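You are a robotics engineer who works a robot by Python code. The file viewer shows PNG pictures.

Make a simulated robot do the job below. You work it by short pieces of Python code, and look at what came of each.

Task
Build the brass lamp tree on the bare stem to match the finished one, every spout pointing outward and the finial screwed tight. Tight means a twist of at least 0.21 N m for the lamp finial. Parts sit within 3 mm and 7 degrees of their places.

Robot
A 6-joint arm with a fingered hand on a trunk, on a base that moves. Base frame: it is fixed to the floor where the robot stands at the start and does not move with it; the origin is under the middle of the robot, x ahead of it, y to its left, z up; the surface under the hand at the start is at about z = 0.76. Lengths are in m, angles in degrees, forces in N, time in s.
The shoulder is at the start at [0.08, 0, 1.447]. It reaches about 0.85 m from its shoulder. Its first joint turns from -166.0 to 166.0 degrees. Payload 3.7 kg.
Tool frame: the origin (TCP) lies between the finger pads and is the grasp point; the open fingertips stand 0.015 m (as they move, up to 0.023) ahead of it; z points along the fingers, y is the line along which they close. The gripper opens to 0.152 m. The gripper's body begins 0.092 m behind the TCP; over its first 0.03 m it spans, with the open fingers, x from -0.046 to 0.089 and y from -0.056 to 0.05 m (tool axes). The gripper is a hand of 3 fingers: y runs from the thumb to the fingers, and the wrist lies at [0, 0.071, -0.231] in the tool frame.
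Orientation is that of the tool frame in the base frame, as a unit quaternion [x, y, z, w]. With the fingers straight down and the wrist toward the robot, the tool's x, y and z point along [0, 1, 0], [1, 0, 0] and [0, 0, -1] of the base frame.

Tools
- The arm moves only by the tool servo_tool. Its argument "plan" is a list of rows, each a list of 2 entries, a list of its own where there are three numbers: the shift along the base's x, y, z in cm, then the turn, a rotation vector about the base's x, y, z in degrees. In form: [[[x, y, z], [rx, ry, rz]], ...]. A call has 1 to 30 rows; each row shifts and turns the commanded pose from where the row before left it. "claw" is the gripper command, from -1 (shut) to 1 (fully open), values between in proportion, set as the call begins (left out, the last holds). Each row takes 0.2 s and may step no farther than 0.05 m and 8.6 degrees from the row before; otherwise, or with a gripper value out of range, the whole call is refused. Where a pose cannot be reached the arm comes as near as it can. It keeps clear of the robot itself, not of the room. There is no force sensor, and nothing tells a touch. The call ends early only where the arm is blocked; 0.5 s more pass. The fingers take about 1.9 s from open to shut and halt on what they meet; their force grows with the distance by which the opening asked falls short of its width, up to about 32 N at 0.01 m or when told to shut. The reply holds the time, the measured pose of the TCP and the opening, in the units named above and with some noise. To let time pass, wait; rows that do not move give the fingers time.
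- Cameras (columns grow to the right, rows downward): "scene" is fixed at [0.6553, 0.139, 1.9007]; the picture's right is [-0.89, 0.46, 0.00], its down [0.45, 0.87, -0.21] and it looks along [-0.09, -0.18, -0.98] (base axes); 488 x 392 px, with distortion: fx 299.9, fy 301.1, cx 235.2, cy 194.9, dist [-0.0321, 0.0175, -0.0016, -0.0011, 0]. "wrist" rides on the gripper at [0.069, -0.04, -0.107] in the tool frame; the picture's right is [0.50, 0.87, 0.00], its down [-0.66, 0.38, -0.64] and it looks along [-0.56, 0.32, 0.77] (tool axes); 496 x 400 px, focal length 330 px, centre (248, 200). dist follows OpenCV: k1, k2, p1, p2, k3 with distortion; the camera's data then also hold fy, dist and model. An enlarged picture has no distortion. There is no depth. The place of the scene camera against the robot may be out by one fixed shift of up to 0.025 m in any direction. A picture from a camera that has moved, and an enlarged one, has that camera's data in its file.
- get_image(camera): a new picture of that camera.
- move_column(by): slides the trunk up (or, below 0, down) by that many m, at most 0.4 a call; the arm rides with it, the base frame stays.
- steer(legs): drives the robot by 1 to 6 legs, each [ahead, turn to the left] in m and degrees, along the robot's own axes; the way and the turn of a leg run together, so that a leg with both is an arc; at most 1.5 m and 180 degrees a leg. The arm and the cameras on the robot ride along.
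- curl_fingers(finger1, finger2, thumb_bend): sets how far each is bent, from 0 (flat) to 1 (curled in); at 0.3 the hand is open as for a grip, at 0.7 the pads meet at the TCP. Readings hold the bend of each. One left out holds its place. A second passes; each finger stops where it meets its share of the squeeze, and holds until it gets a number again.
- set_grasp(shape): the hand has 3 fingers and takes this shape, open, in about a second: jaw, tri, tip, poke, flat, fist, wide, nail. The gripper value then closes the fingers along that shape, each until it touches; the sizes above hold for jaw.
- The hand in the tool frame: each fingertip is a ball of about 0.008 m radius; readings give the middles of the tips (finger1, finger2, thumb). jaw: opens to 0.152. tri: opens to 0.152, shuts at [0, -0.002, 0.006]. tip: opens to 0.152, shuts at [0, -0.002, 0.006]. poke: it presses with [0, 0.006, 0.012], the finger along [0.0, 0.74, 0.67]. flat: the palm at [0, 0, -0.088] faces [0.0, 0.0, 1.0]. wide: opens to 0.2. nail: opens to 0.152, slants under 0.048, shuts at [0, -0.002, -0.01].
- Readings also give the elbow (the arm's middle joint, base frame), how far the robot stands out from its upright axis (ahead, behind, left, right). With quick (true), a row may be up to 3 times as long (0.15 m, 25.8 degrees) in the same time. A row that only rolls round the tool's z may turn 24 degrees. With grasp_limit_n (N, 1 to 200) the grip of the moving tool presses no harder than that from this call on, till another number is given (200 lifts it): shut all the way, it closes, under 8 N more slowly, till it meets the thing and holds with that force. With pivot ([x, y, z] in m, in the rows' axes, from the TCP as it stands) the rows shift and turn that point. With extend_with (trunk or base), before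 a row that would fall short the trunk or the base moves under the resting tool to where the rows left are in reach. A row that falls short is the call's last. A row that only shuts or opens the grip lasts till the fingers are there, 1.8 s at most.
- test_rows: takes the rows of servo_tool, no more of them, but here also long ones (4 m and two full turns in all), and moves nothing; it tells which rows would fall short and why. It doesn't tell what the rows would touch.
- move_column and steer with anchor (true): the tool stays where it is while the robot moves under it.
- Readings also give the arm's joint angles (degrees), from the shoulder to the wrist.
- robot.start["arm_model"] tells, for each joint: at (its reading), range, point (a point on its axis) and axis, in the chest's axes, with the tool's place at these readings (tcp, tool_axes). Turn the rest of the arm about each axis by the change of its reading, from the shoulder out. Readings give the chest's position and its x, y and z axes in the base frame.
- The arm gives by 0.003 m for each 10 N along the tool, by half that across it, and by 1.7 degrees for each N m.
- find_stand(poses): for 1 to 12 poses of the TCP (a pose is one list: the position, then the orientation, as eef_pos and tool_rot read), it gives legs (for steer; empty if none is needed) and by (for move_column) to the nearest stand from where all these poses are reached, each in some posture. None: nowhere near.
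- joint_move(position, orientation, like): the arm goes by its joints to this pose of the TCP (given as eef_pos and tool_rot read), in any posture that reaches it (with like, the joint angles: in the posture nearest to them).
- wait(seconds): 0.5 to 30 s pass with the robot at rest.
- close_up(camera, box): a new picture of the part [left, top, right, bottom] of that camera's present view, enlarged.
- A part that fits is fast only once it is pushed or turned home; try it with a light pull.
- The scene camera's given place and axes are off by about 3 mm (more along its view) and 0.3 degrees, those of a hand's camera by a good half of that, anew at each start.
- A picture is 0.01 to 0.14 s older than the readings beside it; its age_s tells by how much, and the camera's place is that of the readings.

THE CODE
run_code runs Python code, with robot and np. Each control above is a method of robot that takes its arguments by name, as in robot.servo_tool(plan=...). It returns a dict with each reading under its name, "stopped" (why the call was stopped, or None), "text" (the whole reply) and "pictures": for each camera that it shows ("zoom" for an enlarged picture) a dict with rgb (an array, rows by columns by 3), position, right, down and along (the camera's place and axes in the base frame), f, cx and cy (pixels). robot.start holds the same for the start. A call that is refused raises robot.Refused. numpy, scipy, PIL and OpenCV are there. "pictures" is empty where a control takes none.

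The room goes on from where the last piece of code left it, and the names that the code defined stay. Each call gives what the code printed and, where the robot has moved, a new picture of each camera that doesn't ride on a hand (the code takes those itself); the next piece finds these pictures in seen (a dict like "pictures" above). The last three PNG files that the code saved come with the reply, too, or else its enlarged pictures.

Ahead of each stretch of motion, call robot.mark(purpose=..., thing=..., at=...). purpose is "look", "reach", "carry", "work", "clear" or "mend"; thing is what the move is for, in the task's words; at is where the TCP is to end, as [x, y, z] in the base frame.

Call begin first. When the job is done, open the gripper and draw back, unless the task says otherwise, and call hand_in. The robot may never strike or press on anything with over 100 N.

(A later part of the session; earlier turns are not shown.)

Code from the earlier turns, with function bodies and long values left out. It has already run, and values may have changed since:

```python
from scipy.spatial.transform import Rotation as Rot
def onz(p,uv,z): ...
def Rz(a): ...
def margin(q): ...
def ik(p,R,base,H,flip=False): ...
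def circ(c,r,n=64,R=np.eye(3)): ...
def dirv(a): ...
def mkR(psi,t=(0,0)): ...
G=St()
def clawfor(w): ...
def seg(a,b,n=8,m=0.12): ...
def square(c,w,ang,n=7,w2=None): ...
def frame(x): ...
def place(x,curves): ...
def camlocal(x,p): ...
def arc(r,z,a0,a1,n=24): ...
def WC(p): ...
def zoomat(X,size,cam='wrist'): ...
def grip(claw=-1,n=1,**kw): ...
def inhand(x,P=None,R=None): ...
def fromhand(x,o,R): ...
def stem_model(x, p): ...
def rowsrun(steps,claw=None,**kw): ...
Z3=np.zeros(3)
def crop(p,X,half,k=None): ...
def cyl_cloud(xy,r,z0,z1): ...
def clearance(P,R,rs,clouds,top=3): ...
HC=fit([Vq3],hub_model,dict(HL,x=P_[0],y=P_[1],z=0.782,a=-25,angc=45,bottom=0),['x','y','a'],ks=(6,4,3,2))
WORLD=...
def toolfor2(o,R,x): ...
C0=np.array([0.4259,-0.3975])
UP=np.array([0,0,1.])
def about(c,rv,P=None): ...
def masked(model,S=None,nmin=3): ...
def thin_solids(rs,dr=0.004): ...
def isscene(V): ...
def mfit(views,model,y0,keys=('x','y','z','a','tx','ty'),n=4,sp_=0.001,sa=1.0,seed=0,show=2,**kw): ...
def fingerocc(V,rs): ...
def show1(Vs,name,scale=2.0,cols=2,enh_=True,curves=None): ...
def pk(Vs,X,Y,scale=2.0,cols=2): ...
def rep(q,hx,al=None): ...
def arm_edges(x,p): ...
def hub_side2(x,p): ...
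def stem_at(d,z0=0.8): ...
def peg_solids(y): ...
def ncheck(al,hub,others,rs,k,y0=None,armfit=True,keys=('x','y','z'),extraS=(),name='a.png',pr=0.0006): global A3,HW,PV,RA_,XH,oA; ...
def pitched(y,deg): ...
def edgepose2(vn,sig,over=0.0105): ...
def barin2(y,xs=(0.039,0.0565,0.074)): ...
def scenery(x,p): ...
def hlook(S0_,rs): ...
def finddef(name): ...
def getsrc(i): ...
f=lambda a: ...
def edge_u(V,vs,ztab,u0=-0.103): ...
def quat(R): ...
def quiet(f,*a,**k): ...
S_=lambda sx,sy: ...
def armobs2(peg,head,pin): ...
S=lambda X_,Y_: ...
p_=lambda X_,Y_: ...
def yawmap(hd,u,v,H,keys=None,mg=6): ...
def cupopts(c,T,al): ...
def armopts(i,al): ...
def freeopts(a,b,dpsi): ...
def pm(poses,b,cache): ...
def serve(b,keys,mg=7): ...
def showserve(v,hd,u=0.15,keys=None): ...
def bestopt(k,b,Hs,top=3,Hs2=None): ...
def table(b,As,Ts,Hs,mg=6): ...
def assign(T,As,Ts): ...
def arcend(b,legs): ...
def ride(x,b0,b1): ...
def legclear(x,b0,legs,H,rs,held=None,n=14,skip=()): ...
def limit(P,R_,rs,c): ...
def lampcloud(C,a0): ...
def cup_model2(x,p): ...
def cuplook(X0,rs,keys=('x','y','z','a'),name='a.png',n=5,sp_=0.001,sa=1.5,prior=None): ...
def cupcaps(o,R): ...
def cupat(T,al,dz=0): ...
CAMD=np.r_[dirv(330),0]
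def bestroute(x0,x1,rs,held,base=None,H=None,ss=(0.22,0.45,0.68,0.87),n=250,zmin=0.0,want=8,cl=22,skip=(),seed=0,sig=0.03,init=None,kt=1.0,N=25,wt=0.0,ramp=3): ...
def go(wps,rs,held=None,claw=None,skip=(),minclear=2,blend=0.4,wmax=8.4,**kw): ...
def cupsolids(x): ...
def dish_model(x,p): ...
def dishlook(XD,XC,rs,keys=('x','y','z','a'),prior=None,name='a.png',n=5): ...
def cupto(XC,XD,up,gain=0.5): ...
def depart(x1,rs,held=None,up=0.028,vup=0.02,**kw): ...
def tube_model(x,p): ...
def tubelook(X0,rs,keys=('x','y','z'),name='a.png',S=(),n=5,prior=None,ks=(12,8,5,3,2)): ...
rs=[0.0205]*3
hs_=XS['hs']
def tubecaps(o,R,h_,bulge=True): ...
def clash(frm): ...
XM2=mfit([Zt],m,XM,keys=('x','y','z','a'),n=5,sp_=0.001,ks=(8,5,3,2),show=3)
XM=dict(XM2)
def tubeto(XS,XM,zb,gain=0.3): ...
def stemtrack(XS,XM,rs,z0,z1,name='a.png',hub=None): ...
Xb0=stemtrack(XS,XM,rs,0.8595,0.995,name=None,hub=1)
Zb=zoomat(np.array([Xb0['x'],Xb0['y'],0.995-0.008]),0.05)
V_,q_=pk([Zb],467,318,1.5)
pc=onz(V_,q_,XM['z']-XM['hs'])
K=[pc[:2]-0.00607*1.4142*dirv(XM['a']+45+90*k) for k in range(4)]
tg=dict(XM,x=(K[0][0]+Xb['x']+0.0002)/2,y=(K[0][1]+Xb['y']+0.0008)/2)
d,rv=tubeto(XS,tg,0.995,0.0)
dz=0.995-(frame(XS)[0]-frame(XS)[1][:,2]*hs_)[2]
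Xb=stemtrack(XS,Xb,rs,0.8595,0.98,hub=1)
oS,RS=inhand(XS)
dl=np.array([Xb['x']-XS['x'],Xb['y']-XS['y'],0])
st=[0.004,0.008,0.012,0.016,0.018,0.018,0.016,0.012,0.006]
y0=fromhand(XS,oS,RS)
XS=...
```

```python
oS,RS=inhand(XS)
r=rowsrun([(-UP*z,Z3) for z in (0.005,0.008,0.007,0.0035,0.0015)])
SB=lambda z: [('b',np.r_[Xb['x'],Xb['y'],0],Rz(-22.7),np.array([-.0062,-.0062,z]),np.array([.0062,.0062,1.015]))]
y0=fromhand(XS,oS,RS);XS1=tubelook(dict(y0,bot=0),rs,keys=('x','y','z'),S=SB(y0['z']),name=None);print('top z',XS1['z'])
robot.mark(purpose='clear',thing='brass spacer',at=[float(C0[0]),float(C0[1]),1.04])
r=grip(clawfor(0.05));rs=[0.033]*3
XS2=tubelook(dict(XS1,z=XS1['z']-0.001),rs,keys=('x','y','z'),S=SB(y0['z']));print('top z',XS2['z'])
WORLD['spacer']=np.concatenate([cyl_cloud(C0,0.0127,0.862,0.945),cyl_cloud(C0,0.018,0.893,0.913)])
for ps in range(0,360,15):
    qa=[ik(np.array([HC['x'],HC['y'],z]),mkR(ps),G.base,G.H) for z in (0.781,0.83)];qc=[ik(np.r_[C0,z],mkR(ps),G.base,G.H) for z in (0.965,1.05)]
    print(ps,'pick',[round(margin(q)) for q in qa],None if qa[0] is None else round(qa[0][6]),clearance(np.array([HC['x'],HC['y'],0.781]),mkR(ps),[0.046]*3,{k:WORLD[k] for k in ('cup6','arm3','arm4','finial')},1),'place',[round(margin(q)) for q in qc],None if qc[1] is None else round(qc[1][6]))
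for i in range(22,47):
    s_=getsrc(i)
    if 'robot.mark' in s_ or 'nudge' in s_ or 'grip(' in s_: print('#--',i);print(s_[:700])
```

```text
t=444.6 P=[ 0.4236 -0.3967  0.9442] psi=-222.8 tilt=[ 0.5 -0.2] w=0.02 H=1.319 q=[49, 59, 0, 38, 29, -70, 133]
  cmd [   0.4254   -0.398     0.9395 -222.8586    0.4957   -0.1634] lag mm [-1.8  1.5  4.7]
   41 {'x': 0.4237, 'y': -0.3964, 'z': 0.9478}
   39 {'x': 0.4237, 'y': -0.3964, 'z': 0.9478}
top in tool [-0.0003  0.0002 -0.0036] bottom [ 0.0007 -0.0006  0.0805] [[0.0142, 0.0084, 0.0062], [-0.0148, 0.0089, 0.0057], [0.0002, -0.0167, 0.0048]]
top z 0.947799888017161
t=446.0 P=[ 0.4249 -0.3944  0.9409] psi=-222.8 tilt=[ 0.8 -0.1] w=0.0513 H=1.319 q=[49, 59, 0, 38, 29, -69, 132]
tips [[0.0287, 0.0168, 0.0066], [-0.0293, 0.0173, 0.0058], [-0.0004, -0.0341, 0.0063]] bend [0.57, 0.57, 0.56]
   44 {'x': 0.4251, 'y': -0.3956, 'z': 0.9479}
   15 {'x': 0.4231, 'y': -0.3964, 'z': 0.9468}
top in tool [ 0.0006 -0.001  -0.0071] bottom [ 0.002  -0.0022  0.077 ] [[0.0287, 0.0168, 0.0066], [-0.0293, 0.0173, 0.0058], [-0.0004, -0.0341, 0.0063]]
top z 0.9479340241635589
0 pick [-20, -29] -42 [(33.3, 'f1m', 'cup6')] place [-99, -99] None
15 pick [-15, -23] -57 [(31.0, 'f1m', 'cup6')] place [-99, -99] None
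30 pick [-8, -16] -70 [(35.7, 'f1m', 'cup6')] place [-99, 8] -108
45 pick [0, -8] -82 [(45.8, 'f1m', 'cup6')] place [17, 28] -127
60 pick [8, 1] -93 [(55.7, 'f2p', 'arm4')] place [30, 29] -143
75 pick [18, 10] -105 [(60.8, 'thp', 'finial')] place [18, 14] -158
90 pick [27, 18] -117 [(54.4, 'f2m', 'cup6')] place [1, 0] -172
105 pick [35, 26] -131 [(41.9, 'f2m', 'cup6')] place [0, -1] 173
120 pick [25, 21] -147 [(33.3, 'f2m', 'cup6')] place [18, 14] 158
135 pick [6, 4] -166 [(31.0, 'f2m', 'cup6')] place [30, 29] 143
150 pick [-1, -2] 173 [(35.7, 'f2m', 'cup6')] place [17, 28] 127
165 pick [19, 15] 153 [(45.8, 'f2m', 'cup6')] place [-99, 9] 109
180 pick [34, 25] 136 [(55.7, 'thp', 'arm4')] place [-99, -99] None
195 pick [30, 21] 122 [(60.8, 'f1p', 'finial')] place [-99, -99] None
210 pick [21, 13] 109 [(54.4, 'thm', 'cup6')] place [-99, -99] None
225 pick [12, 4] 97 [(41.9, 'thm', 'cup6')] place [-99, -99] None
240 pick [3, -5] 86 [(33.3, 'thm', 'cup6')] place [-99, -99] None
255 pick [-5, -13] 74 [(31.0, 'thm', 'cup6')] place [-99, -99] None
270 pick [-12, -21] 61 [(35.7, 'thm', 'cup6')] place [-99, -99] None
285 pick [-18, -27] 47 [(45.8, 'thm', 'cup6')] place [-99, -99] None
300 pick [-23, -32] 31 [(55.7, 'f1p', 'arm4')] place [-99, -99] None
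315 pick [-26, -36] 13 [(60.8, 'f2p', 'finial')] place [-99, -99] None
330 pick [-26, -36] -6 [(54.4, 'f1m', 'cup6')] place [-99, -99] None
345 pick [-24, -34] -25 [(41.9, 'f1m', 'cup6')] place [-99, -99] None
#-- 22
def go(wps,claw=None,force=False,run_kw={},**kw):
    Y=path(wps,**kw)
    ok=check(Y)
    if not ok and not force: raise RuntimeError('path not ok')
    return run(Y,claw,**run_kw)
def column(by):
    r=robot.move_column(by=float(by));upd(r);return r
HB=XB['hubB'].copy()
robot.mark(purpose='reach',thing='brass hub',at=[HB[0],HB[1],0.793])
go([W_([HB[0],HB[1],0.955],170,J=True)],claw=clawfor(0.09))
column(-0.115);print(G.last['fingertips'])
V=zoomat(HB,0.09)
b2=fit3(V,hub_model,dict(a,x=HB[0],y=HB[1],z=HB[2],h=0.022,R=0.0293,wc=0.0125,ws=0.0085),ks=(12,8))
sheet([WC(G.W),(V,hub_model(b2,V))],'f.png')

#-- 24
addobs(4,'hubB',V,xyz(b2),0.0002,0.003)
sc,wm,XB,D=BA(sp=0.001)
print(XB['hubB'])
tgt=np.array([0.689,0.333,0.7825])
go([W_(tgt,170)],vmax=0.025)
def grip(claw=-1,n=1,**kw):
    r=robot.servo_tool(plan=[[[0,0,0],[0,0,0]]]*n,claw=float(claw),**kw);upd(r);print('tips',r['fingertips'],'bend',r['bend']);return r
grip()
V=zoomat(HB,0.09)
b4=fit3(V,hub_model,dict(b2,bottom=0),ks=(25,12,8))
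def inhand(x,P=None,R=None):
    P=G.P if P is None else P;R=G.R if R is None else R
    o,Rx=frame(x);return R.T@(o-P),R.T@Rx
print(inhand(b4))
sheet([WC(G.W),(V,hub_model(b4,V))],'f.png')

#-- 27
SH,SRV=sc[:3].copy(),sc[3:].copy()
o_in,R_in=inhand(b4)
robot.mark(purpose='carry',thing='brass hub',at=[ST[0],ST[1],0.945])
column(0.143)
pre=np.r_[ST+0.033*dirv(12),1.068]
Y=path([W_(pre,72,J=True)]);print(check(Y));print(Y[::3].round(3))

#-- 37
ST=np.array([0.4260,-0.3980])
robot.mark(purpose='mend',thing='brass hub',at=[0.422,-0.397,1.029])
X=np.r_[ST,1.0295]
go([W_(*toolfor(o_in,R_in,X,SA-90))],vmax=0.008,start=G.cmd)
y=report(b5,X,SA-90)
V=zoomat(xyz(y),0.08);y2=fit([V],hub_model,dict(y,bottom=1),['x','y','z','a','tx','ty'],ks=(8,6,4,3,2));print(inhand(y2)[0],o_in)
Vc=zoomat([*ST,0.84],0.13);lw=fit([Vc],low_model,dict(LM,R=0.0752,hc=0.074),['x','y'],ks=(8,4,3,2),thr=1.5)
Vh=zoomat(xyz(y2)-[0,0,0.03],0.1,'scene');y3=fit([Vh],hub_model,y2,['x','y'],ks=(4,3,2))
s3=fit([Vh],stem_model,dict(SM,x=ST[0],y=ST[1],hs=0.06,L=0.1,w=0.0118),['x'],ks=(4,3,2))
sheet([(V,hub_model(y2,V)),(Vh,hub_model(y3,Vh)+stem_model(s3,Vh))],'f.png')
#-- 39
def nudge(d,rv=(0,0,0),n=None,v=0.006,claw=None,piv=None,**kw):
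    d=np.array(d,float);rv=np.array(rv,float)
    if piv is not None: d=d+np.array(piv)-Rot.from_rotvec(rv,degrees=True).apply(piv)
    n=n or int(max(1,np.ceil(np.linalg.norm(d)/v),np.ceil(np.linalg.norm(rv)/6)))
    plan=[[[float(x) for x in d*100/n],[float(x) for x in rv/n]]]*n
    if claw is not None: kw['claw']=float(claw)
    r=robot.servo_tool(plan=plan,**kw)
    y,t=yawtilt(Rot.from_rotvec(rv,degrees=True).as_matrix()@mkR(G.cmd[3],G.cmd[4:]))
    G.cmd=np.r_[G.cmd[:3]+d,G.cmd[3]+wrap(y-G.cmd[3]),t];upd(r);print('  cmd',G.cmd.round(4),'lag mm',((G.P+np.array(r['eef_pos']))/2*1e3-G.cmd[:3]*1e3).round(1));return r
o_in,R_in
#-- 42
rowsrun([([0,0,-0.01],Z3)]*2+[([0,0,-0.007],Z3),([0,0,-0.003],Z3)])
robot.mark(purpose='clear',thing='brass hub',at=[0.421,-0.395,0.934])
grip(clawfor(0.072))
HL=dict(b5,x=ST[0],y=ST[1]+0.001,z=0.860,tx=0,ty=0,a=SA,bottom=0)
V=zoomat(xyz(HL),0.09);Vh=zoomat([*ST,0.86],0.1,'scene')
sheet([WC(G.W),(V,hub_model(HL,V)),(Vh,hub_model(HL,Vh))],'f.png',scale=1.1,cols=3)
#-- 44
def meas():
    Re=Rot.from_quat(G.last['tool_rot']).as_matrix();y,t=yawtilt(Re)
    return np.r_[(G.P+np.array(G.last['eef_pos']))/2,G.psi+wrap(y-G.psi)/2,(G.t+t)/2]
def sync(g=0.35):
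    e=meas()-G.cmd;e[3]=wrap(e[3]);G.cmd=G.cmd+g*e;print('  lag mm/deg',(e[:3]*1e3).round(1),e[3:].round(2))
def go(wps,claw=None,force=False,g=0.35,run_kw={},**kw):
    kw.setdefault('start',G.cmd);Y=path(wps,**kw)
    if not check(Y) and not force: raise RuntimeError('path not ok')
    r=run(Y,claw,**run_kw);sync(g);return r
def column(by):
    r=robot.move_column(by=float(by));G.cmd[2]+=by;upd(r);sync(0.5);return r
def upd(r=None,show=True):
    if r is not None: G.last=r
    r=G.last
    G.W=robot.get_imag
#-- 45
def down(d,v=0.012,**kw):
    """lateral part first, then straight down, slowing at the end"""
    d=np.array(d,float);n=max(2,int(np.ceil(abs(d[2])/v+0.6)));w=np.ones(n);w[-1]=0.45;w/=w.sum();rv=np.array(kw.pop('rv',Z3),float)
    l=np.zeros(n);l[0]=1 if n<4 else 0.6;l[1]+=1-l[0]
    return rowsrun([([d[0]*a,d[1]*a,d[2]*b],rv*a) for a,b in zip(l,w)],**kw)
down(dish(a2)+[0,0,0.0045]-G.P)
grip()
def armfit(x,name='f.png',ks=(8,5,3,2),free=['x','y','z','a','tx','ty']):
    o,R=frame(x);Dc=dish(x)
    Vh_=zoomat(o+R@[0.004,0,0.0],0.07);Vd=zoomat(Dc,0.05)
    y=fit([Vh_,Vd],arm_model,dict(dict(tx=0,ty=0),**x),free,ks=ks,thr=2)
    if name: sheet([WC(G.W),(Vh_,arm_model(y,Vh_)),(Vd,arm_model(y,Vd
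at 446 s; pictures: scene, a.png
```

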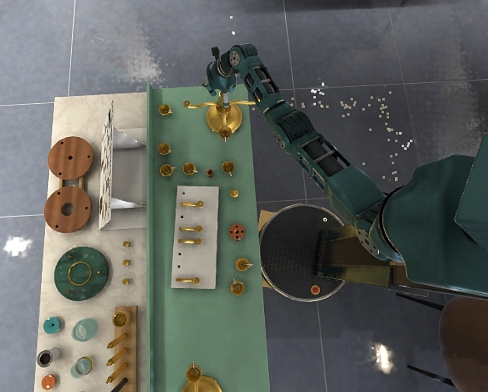

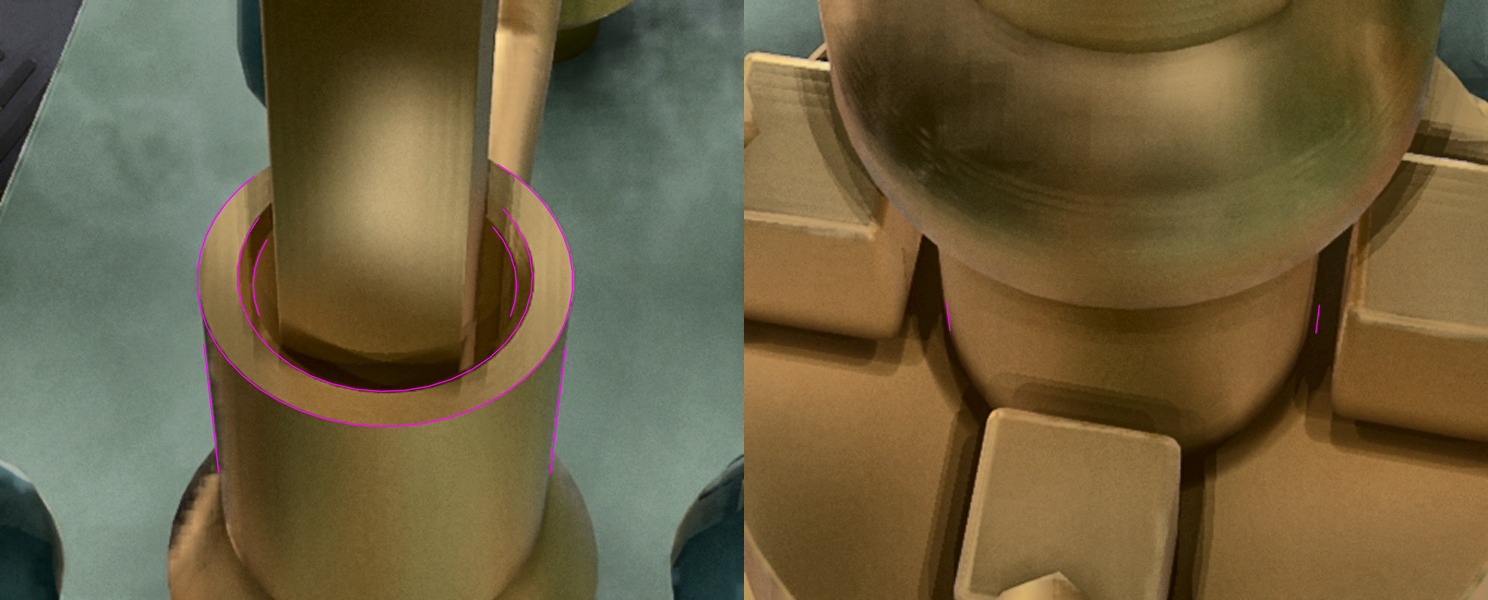

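```python
rs=[0.046]*3;psh=181
robot.mark(purpose='reach',thing='copper hub',at=[float(HC['x']),float(HC['y']),0.779])
x1=np.r_[HC['x'],HC['y'],0.825,psh,0,0]
wps=depart(x1,rs,up=0.095,vup=0.035,n=400,cl=30,want=8,kt=0.3)
r=go(wps,rs,claw=clawfor(0.076),minclear=5)
def hub_model3(x,p):
    xv=dict(x,**x['vis']) if 'vis' in x else x;c=camlocal(xv,p);az=np.degrees(np.arctan2(c[1],c[0]))
    cs=[circ((0,0,0),x['R'],90)]+([] if x.get('nohole') else square((0,0,0),x['wc'],x['angc'],10))
    for k in range(4): cs+=square((*(x['rs']*dirv(90*k)),0),x['ws'],0,7)
    if x.get('bottom',1) and not isscene(p): cs.append(arc(x['R'],-x['h'],az-60,az+60,30))
    return place(x,cs)
def hublook(X0,rs,keys=('x','y','z','a'),name='a.png',S=(),n=5,prior=None,ks=(16,10,6,4,3,2)):
    Zc=fingerocc(zoomat(np.array([X0['x'],X0['y'],X0['z']-0.008]),0.085),rs);m=masked(hub_model3,thin_solids(rs,0.005)+list(S))
    X=mfit([Zc],m,X0,keys=keys,n=n,sp_=0.001,sa=1,ks=ks,show=2,**({'prior':prior} if prior else {}))
    o,R=inhand(X);print('hub in tool',o.round(4),'axis',(-R[:,2]).round(3),G.last['fingertips'])
    if name: show1([Zc,WC(G.W)],name,curves=[m(X,Zc),[]],scale=1.5)
    return X
XU=hublook(dict(HC,bottom=1,R=0.0296,h=0.0215),rs,keys=('x','y','z','a','h','wc','ws','R'),prior=dict(R=0.0002))
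```

```text
route margin 8.5 clear 30.1 length 0.531 turn 44 lean share 0.30 ['u -0.0175 v 0.1116 z 1.0222', 'u -0.0238 v 0.2138 z 0.9598', 'u -0.0280 v 0.3178 z 0.9019', 'u -0.0300 v 0.4113 z 0.8555']
rows 16 min margin 8.6 end margin 26.0 max joint step 17.8 max tilt 0.5
  clear mm [(14.2, 'stem', 'palm', 1), (24.5, 'spacer', 'f2t', 1), (32.8, 'hubC', 'tht', 16)]
t=450.2 P=[0.5914 0.0486 0.8257] psi=-179.0 tilt=[ 0.  -0.2] w=0.0754 H=1.321 q=[7, -6, 0, 121, 28, -85, 140]
  lag mm/deg [-0.7 -1.6  0.1] [ 0.05 -0.02 -0.2 ]
   132 {'x': 0.5909, 'y': 0.0492, 'z': 0.7822, 'a': -24.0, 'h': 0.0215, 'wc': 0.0124, 'ws': 0.0085, 'R': 0.0296}
   125 {'x': 0.5904, 'y': 0.05, 'z': 0.7805, 'a': -24.6, 'h': 0.0214, 'wc': 0.0138, 'ws': 0.0078, 'R': 0.03}
hub in tool [-0.0006  0.0007  0.0435] axis [0.001 0.003 1.   ] [[0.0405, 0.0237, 0.006], [-0.0396, 0.0225, 0.0061], [-0.0002, -0.046, 0.0059]]
at 450 s; pictures: scene, a.png
```

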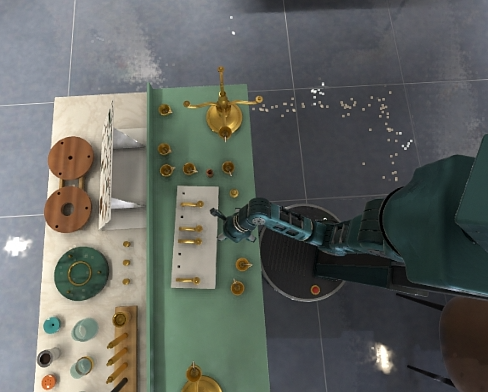

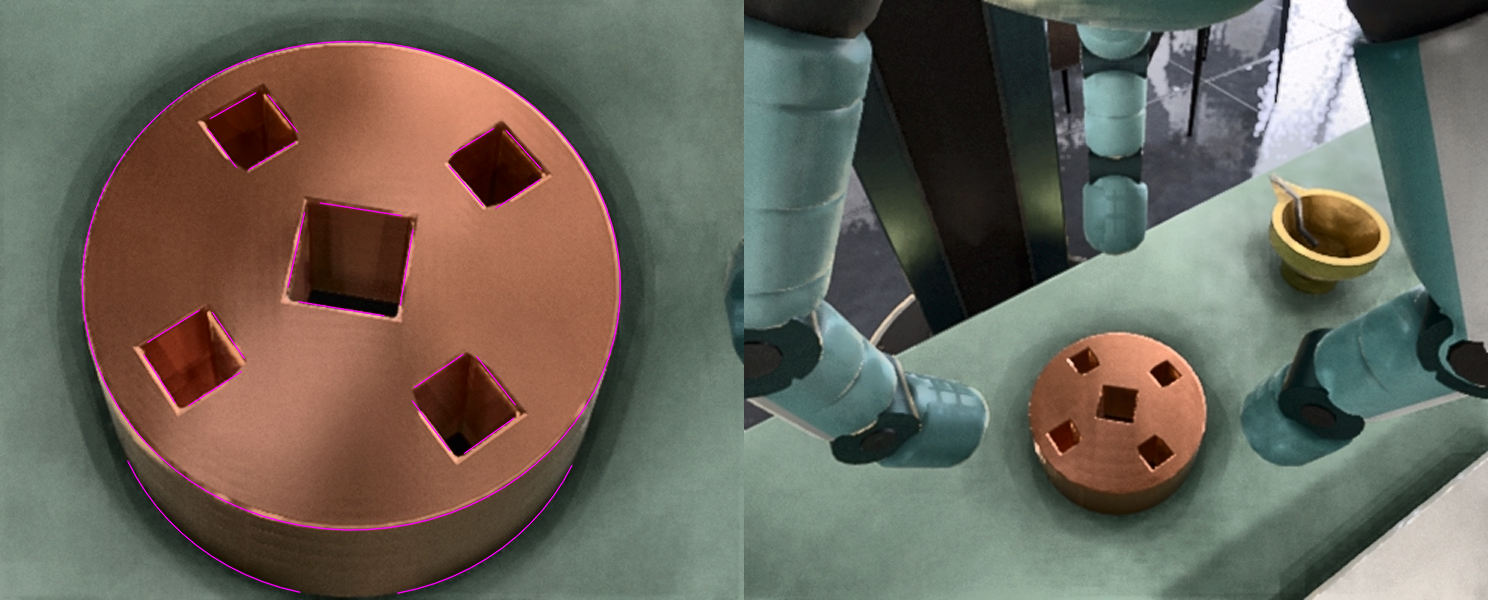

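```python
Pg=np.array([XU['x'],XU['y'],XU['z']-0.001]);d=Pg-G.P-(G.cmd[:3]-G.P)*0.5;dl=d*[1,1,0];print(d)
r=rowsrun([(dl*0.5+UP*d[2]*0.2,Z3),(dl*0.45+UP*d[2]*0.3,Z3),(dl*0.05+UP*d[2]*0.27,Z3),(UP*d[2]*0.16,Z3),(UP*d[2]*0.07,Z3)])
XU=hublook(XU,rs,name=None);o,R=inhand(XU)
assert np.linalg.norm(o[:2])<0.003 and -0.004<o[2]<0.003
r=grip(-1,grasp_limit_n=20);rs=[0.037]*3
XU=hublook(XU,rs,keys=('x','y','z','a','tx','ty'))
```

```text
[-0.0012  0.0002 -0.0442]
t=451.6 P=[0.5916 0.0503 0.7814] psi=-179.0 tilt=[ 0.1 -0.2] w=0.0754 H=1.321 q=[7, -8, 0, 113, 28, -76, 135]
  cmd [   0.5914    0.0496    0.7808 -178.9798   -0.0087   -0.073 ] lag mm [-0.7  1.2  0.6]
   114 {'x': 0.5932, 'y': 0.0487, 'z': 0.7812, 'a': -23.9}
   114 {'x': 0.5932, 'y': 0.0487, 'z': 0.7812, 'a': -23.9}
hub in tool [ 0.0017 -0.0016  0.0002] axis [0.001 0.004 1.   ] [[0.0405, 0.0237, 0.006], [-0.0396, 0.0225, 0.0061], [-0.0002, -0.046, 0.0059]]
t=453.3 P=[0.5915 0.0505 0.7809] psi=-179.0 tilt=[ 0.  -0.3] w=0.0551 H=1.321 q=[7, -8, 0, 113, 28, -76, 135]
tips [[0.0303, 0.0179, 0.0047], [-0.0288, 0.0161, 0.0063], [0.0, -0.0372, 0.0054]] bend [0.56, 0.58, 0.55]
   108 {'x': 0.5923, 'y': 0.0484, 'z': 0.781, 'a': -23.8, 'tx': 0.2, 'ty': -0.3}
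   105 {'x': 0.5923, 'y': 0.0484, 'z': 0.781, 'a': -23.8, 'tx': 0.2, 'ty': -0.3}
hub in tool [ 0.0021 -0.0007 -0.    ] axis [-0.004  0.     1.   ] [[0.0303, 0.0179, 0.0047], [-0.0288, 0.0161, 0.0063], [0.0, -0.0372, 0.0054]]
at 453 s; pictures: scene, a.png
```

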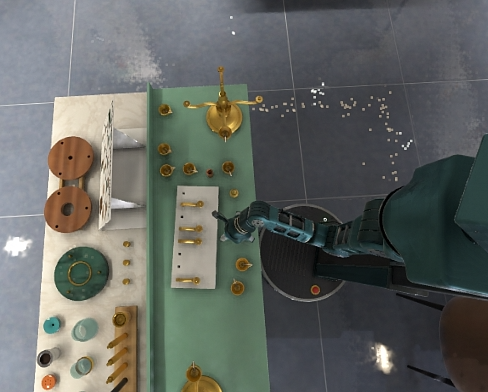

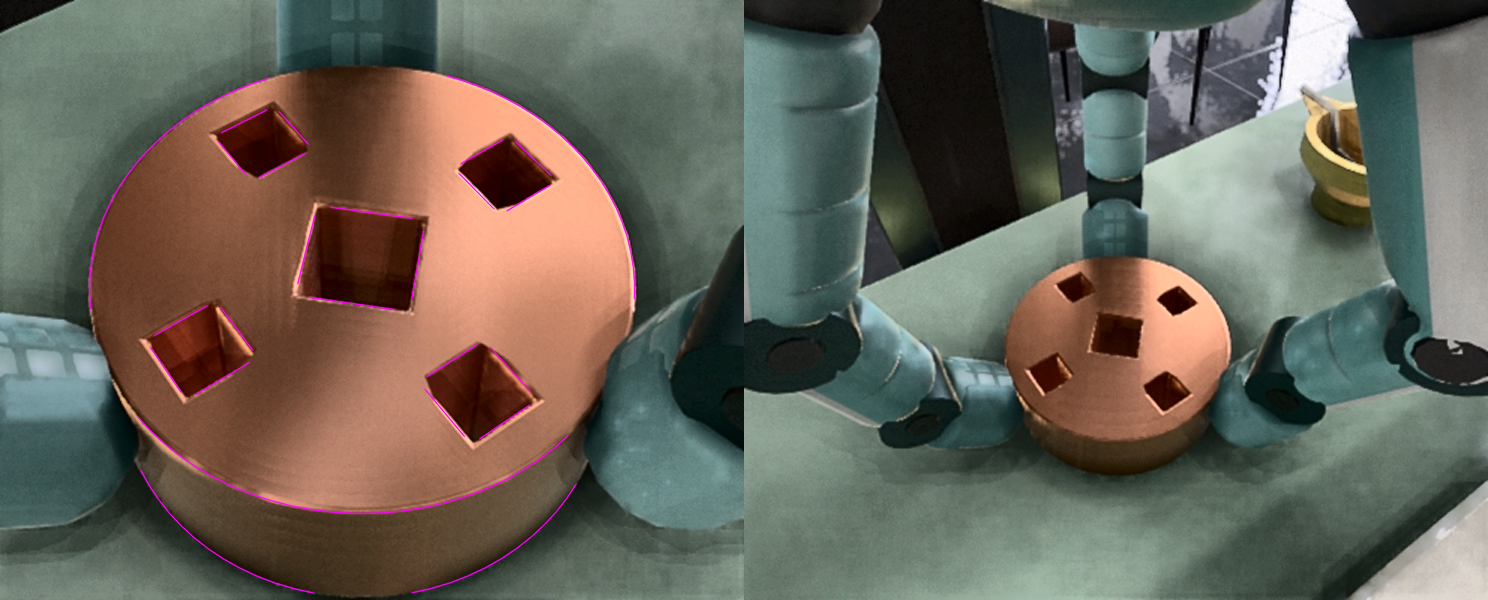

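```python
oU,RU=inhand(XU);WORLD.pop('hubC')
def hubcaps(o,R): return [(o+R@[*(0.019*dirv(a)),-0.011],o+R@[*(0.019*dirv(a+60)),-0.011],0.013) for a in range(0,360,60)]
held=hubcaps(oU,RU)
robot.mark(purpose='carry',thing='copper hub',at=[float(C0[0]),float(C0[1]),0.9695])
r=rowsrun([(UP*0.005,Z3),(UP*0.012,Z3),(UP*0.012,Z3),(UP*0.005,Z3)])
XU=hublook(fromhand(XU,oU,RU),rs,keys=('x','y','z','a','tx','ty'),name=None);o2,R2_=inhand(XU)
assert np.linalg.norm(o2-oU)<0.004;oU,RU=o2,R2_
Pf,psf,tf=toolfor2(oU,RU,dict(XU,x=0.4248,y=-0.3958,z=1.0148+0.012+0.0215,a=22.3-90,tx=0,ty=0));print(Pf,psf%360,tf)
x1=np.r_[Pf-mkR(psf)@CAMD*0.032,psf,tf]
wps=bestroute(G.cmd,x1,rs,held,n=400,cl=35,want=8,kt=0.3,ramp=6)
r=go(wps,rs,held)
XU=hublook(fromhand(XU,oU,RU),rs,keys=('x','y','z','a','tx','ty'),name=None)
def hubsol(x):
    o,R=frame(x);return [('c',o+R@[*(0.0195*dirv(a)),-0.011],o+R@[*(0.0195*dirv(a+30)),-0.011],0.0145) for a in range(0,360,30)]
Zt=zoomat(np.r_[C0,1.008],0.036);m=masked(stem_model,hubsol(XU))
XM=mfit([Zt],m,dict(XM,x=0.4248,y=-0.3958),keys=('x','y'),n=6,sp_=0.002,ks=(30,20,12,8,5,3,2),show=2)
XM=mfit([Zt],m,XM,keys=('x','y','z','a'),n=5,sp_=0.001,ks=(8,5,3,2),show=2)
Zl=zoomat(np.r_[C0,0.94],0.06)
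show1([Zt,Zl],'a.png',curves=[m(XM,Zt),tube_model(dict(XS2,x=XM['x'],y=XM['y']),Zl)],scale=1.5)
```

```text
t=454.4 P=[0.5897 0.0517 0.8177] psi=-179.0 tilt=[ 0.1 -0.3] w=0.0551 H=1.321 q=[7, -7, 0, 120, 28, -83, 139]
  cmd [   0.5914    0.0496    0.8148 -178.9798   -0.0087   -0.073 ] lag mm [-1.3  2.1  2.4]
   120 {'x': 0.5905, 'y': 0.0495, 'z': 0.8176, 'a': -23.9, 'tx': 0.6, 'ty': 0.0}
   117 {'x': 0.5905, 'y': 0.0495, 'z': 0.8176, 'a': -23.9, 'tx': 0.5, 'ty': 0.0}
hub in tool [ 0.0021 -0.0008  0.0002] axis [-0.008  0.005  1.   ] [[0.0303, 0.0179, 0.0047], [-0.0288, 0.0161, 0.0063], [0.0, -0.0372, 0.0054]]
[ 0.4257 -0.3937  1.0484] 137.16615839317214 [-0.5368  0.1172]
route margin 8.1 clear 37.1 length 0.505 turn -44 lean share 0.30 ['u -0.0163 v 0.3848 z 0.8882', 'u -0.0083 v 0.2828 z 0.9454', 'u -0.0039 v 0.1887 z 0.9988', 'u -0.0056 v 0.0995 z 1.0261']
rows 13 min margin 8.3 end margin 22.8 max joint step 9.4 max tilt 0.6
  clear mm [(12.9, 'stem', 'held', 13), (35.9, 'C67', 'held', 8), (48.6, 'finial', 'f1t', 3)]
t=457.6 P=[ 0.4328 -0.3608  1.0521] psi=-223.0 tilt=[-0.2  0.1] w=0.0549 H=1.320 q=[48, 57, 0, 69, 26, -93, 146]
  lag mm/deg [-0.3  0.4  3.9] [-0.22  0.27  0.01]
   131 {'x': 0.4321, 'y': -0.3631, 'z': 1.052, 'a': -67.5, 'tx': 0.4, 'ty': 0.3}
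   130 {'x': 0.4321, 'y': -0.3631, 'z': 1.052, 'a': -67.6, 'tx': 0.4, 'ty': 0.3}
hub in tool [ 0.0022 -0.0011  0.0002] axis [-0.006  0.01   1.   ] [[0.0303, 0.0179, 0.0047], [-0.0288, 0.0161, 0.0063], [0.0, -0.0372, 0.0054]]
   35 {'x': 0.4246, 'y': -0.3943}
   24 {'x': 0.4246, 'y': -0.3943}
   51 {'x': 0.4244, 'y': -0.395, 'z': 1.0165, 'a': -21.5}
   38 {'x': 0.4233, 'y': -0.3978, 'z': 1.0218, 'a': -21.5}
at 458 s; pictures: scene, a.png
```

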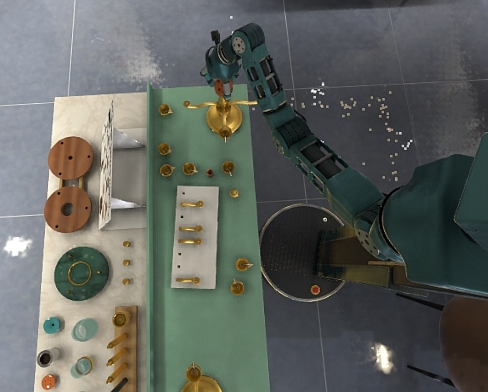

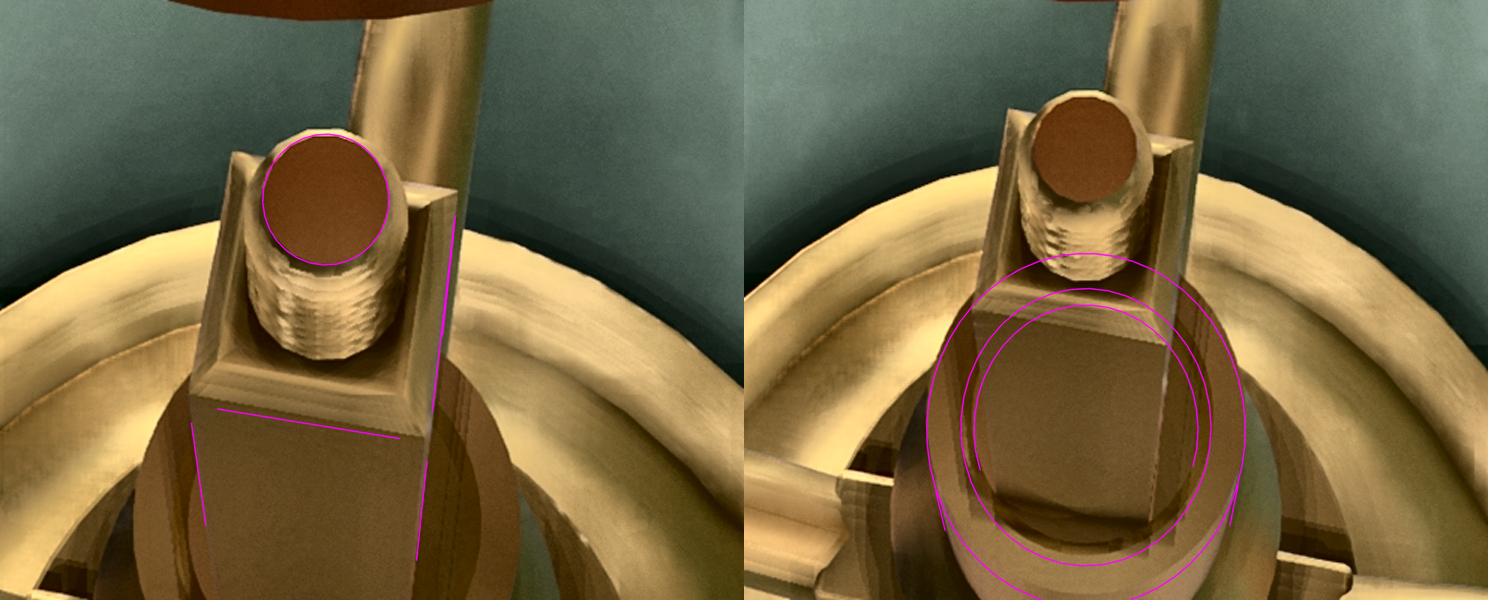

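```python
def stemtop_model(x,p):
    xv=dict(x,**x['vis']) if 'vis' in x else x;c=camlocal(xv,p);az=np.degrees(np.arctan2(c[1],c[0]));w=x['w']/2;zs=-x['hs'];zt=-x['ht'];cs=[]
    K=np.array([[w,w],[-w,w],[-w,-w],[w,-w]]);vis=[(c[:2]-K[i])@(K[i]+K[(i+1)%4])>0.00002 for i in range(4)]
    if x.get('top',1):
        cs+=[circ((0,0,0),x['rt'],36)]
        for i in range(4):
            j=(i+1)%4;n_=(K[i]+K[j])/(2*w)
            if n_@c[:2]/np.linalg.norm(c[:2])>-0.7: cs.append(seg([*K[i],zs],[*K[j],zs],16))
    sd=K@np.array([-c[1],c[0]])
    for i in (sd.argmin(),sd.argmax()): cs.append(seg([*K[i],zs-0.002],[*K[i],zt+0.004],24))
    cs+=[arc(0.0126,zt,az-95,az+95,40),arc(0.0099,zt,az-80,az+80,30)]
    return place(x,cs)
m=masked(stemtop_model,hubsol(XU))
XM=mfit([Zt,Zl],m,dict(XM,hs=0.015,ht=0.0666,a=-22.5),keys=('x','y','z','a','hs','ht'),n=8,sp_=0.001,sa=0.7,ks=(12,8,5,3,2),show=3,prior=dict(ht=0.001))
show1([Zt,Zl],'a.png',curves=[m(XM,Zt),m(XM,Zl)],scale=1.5)
```

```text
166 {'x': 0.4246, 'y': -0.3944, 'z': 1.0144, 'a': -23.2, 'hs': 0.015, 'ht': 0.0666}
   149 {'x': 0.4245, 'y': -0.3948, 'z': 1.0156, 'a': -22.8, 'hs': 0.0145, 'ht': 0.067}
   128 {'x': 0.4247, 'y': -0.3941, 'z': 1.0134, 'a': -26.4, 'hs': 0.0143, 'ht': 0.067}
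at 458 s; pictures: a.png
```

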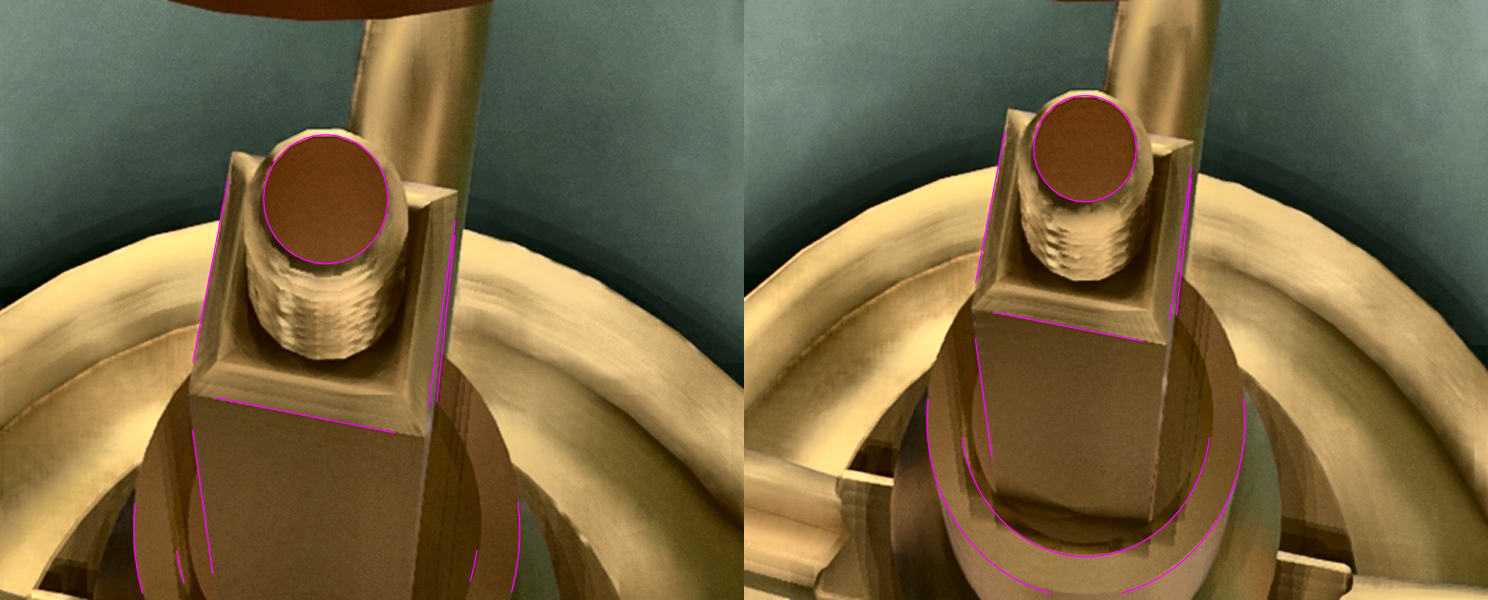

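```python
XM.update(a=-23.0,z=1.0148,y=-0.3945);oU,RU=inhand(XU)
def hubto(XU,XM,zb,gain=0.3,k=0.8):
    o,R=frame(XU);f=o-R[:,2]*0.0215;a=XU['a']+((XM['a']+45-XU['a']+45)%90-45);rv=Rot.from_matrix(Rz(a)@R.T).as_rotvec(degrees=True)*[k,k,1]
    return about(f,rv,G.P)+np.array([XM['x'],XM['y'],zb])-f-(G.cmd[:3]-G.P)*gain,rv,zb-f[2]
def hubcheck(XU,XM,rs,keys=('x','y'),S=()):
    Zl=fingerocc(zoomat(np.array([XM['x'],XM['y'],0.945]),0.06),rs);m=masked(stemtop_model,hubsol(XU)+thin_solids(rs))
    X=mfit([Zl],m,dict(XM,top=0),keys=keys,n=6,sp_=0.001,ks=(20,12,8,5,3,2),show=2)
    o,R=frame(XU);f=o-R[:,2]*0.0215;e=f-[X['x'],X['y'],0];cd=G.R@CAMD
    print('bottom minus stem: toward camera %.1f sideways %.1f  z %.4f tilt %s yaw %.1f'%(e[:2]@cd[:2]*1e3,e[:2]@[-cd[1],cd[0]]*1e3,f[2],np.round([XU['tx'],XU['ty']],1),(XU['a']-XM['a'])%90-45))
    Zc=zoomat(o,0.04);show1([Zl,Zc],'a.png',curves=[m(X,Zl),stemtop_model(dict(X,top=1),Zc)[:1]+hub_model3(XU,Zc)],scale=1.5);return X
d,rv,dz=hubto(XU,XM,1.018);dl=d-UP*dz;print(d,rv)
r=rowsrun([(dl*0.25+UP*dz*0.1,rv*0.3),(dl*0.4+UP*dz*0.25,rv*0.4),(dl*0.27+UP*dz*0.4,rv*0.3),(dl*0.08+UP*dz*0.25,Z3)])
XU=hublook(fromhand(XU,oU,RU),rs,keys=('x','y','z','a','tx','ty'),name=None)
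XM2=hubcheck(XU,XM,rs)
```

```text
[-0.0075 -0.0309 -0.0118] [-0.3331 -0.2647 -0.5038]
t=459.7 P=[ 0.4256 -0.3918  1.0376] psi=-223.5 tilt=[-0.5 -0.2] w=0.0548 H=1.320 q=[49, 61, 0, 55, 27, -85, 142]
  cmd [   0.4252   -0.3933    1.038  -223.415    -0.7802   -0.1395] lag mm [ 0.1  1.7 -0.5]
   124 {'x': 0.4249, 'y': -0.3941, 'z': 1.0374, 'a': -68.0, 'tx': 0.1, 'ty': -0.1}
   124 {'x': 0.4249, 'y': -0.3941, 'z': 1.0374, 'a': -68.0, 'tx': 0.1, 'ty': -0.1}
hub in tool [ 0.0021 -0.0011  0.0002] axis [-0.006  0.009  1.   ] [[0.0303, 0.0179, 0.0047], [-0.0288, 0.0161, 0.0063], [0.0, -0.0372, 0.0054]]
   19 {'x': 0.4253, 'y': -0.3964}
   9 {'x': 0.4246, 'y': -0.3937}
bottom minus stem: toward camera -2.2 sideways -0.9  z 1.0159 tilt [ 0.1 -0.1] yaw 0.0
at 460 s; pictures: scene, a.png
```

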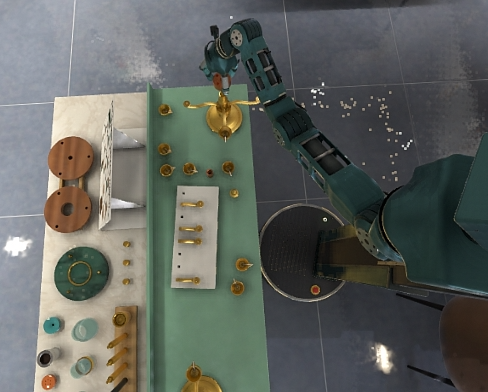

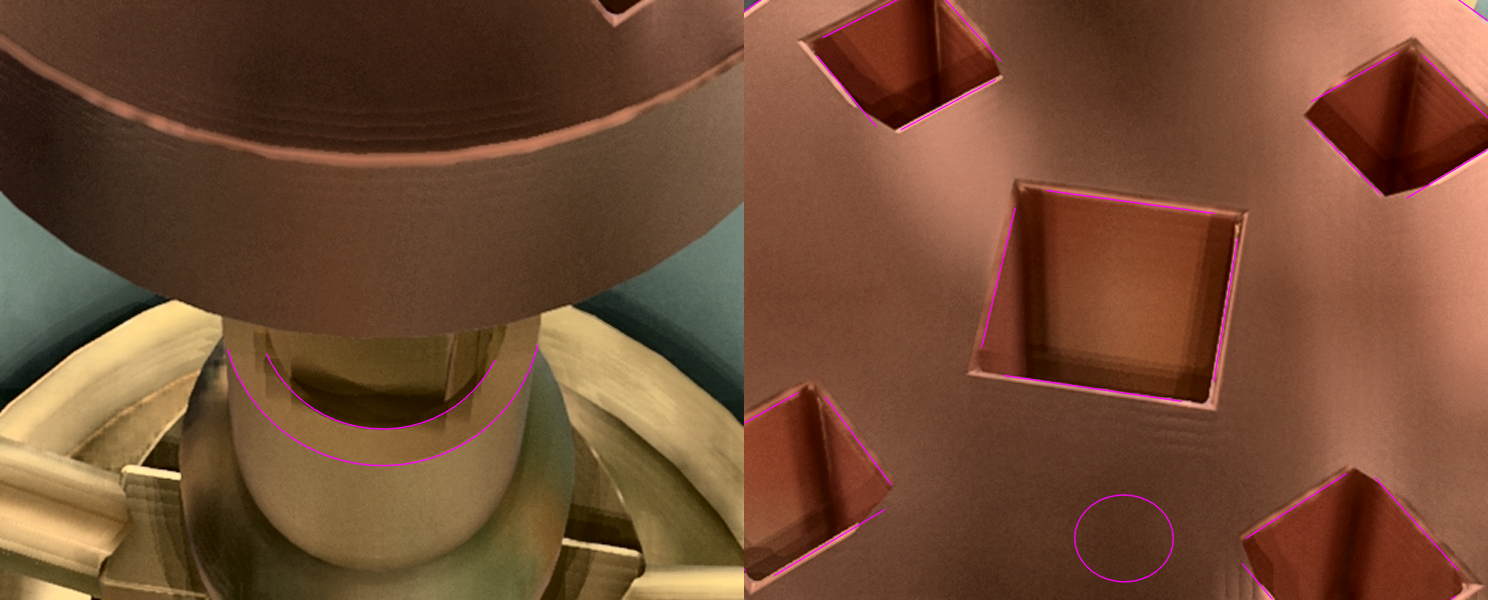

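```python
Zs=zoomat(np.r_[C0,0.99],0.17,'scene');Zs1=crop(Zs,np.r_[C0,1.02],110);Zs2=crop(Zs,np.r_[C0,0.95],110)
def hubside_s(x,p):
    c=camlocal(dict(x,**x['vis']) if 'vis' in x else x,p);az=np.degrees(np.arctan2(c[1],c[0]));return place(x,[arc(0.0296,-0.0215,az-80,az+80,50)])
def ringside_s(x,p):
    c=camlocal(dict(x,**x['vis']) if 'vis' in x else x,p);az=np.degrees(np.arctan2(c[1],c[0]));return place(x,[arc(0.0126,0,az-100,az+100,40),arc(0.0099,0,az-80,az+80,30)])
hs1=mfit([Zs],masked(hubside_s),dict(XU,x=XU['x']+0.001,y=XU['y']-0.002),keys=('x','y'),n=6,sp_=0.0015,ks=(8,5,3,2),show=2)
rs1=mfit([Zs],masked(ringside_s),dict(x=C0[0],y=C0[1],z=0.9482,a=0,tx=0,ty=0),keys=('x','y'),n=6,sp_=0.001,ks=(5,3,2),show=2)
e=np.array([hs1['x']-rs1['x'],hs1['y']-rs1['y']]);cd=G.R@CAMD;print('scene: toward wrist camera %.1f sideways %.1f'%(e@cd[:2]*1e3,e@[-cd[1],cd[0]]*1e3))
show1([Zs1,Zs2],'a.png',curves=[hubside_s(hs1,Zs1),ringside_s(rs1,Zs2)],scale=1.5)
```

```text
29 {'x': 0.4257, 'y': -0.3951}
   29 {'x': 0.4257, 'y': -0.3951}
   47 {'x': 0.4272, 'y': -0.3952}
   21 {'x': 0.4262, 'y': -0.3981}
scene: toward wrist camera 0.3 sideways -1.4
at 460 s; pictures: a.png
```

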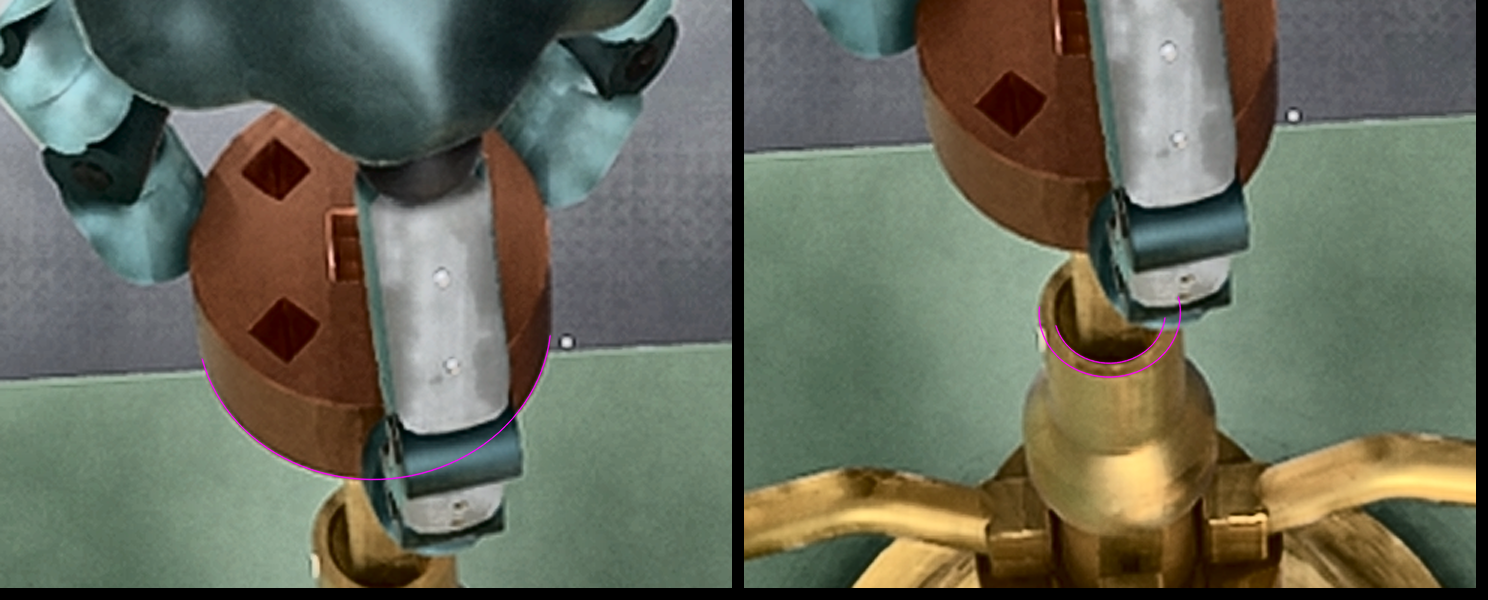

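```python
oU,RU=inhand(XU);cd=G.R@CAMD;cd[2]=0;sd=np.array([-cd[1],cd[0],0]);dl=cd*0.0012+sd*0.0011
robot.mark(purpose='work',thing='copper hub',at=[float(C0[0]),float(C0[1]),0.9695])
r=rowsrun([(dl*0.8-UP*0.0012,Z3),(dl*0.2-UP*0.004,Z3),(-UP*0.005,Z3),(-UP*0.004,Z3),(-UP*0.0018,Z3)])
XU=hublook(fromhand(XU,oU,RU),rs,keys=('x','y','z','a','tx','ty'),name=None)
XM2=hubcheck(XU,XM2,rs)
```

```text
t=461.3 P=[ 0.4257 -0.3937  1.023 ] psi=-223.4 tilt=[-0.8 -0.2] w=0.0548 H=1.319 q=[49, 60, 0, 54, 27, -83, 141]
  cmd [   0.426    -0.3947    1.022  -223.415    -0.7802   -0.1395] lag mm [-0.6  1.1  1.2]
   128 {'x': 0.4251, 'y': -0.3961, 'z': 1.023, 'a': -67.8, 'tx': -0.5, 'ty': 0.2}
   124 {'x': 0.4251, 'y': -0.3961, 'z': 1.023, 'a': -67.8, 'tx': -0.4, 'ty': 0.2}
hub in tool [ 0.0022 -0.0012  0.0001] axis [-0.     0.009  1.   ] [[0.0312, 0.0174, 0.0051], [-0.0288, 0.0161, 0.0063], [0.0, -0.0372, 0.0054]]
Traceback (most recent call last):
  File "code431", line 7, in hubcheck
    X=mfit([Zl],m,dict(XM,top=0),keys=keys,n=6,sp_=0.001,ks=(20,12,8,5,3,2),show=2)
  File "code248", line 29, in mfit
    res.append(fit3(views,model,y,list(keys),**kw))
               ~~~~^^^^^^^^^^^^^^^^^^^^^^^^^^^^^^^
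  File "code248", line 22, in fit3
    r=f(p,True);x['sc']=float((1/(1+(r/0.7)**2)).sum());return x
  File "code248", line 16, in f
    return np.concatenate(r) if raw else np.concatenate(r+[[(y[kk]-x0[kk])/s for kk,s in prior.items()],p*1e-2])
           ~~~~~~~~~~~~~~^^^
ValueError: need at least one array to concatenate
at 461 s; pictures: scene, 1594_zoom.png, 1595_zoom.png
```

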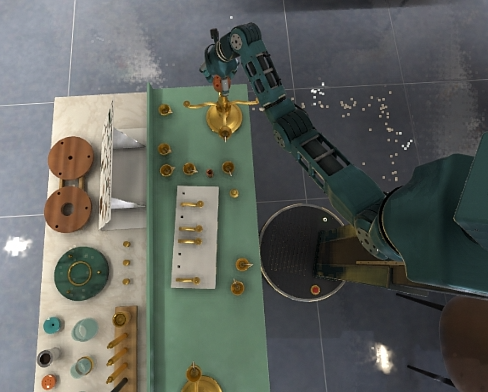

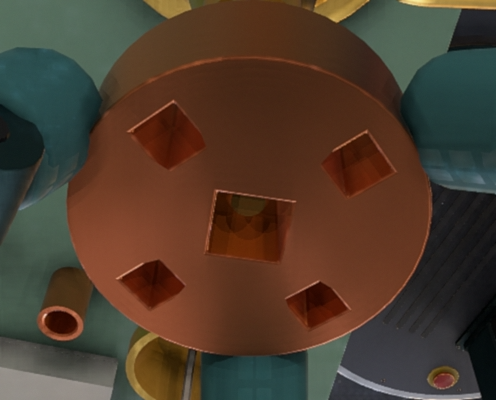

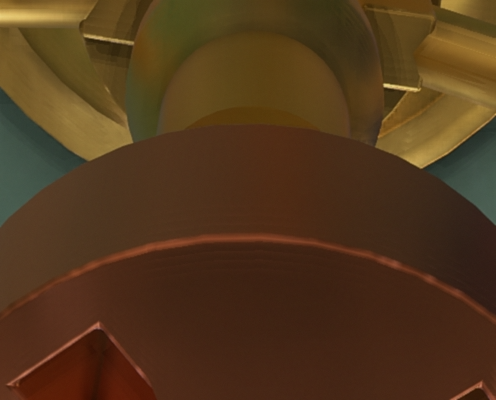

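```python
o,R=frame(XU);Zc=zoomat(o-UP*0.002,0.025);Zl=zoomat(np.array([XU['x'],XU['y'],0.93]),0.06)
st=dict(XM,x=XU['x'],y=XU['y'],top=1)
show1([Zc,Zl],'a.png',curves=[stemtop_model(st,Zc)[:1]+hub_model3(XU,Zc),stemtop_model(st,Zl)[-2:]],scale=1.5)
```

```text
at 461 s; pictures: a.png
```

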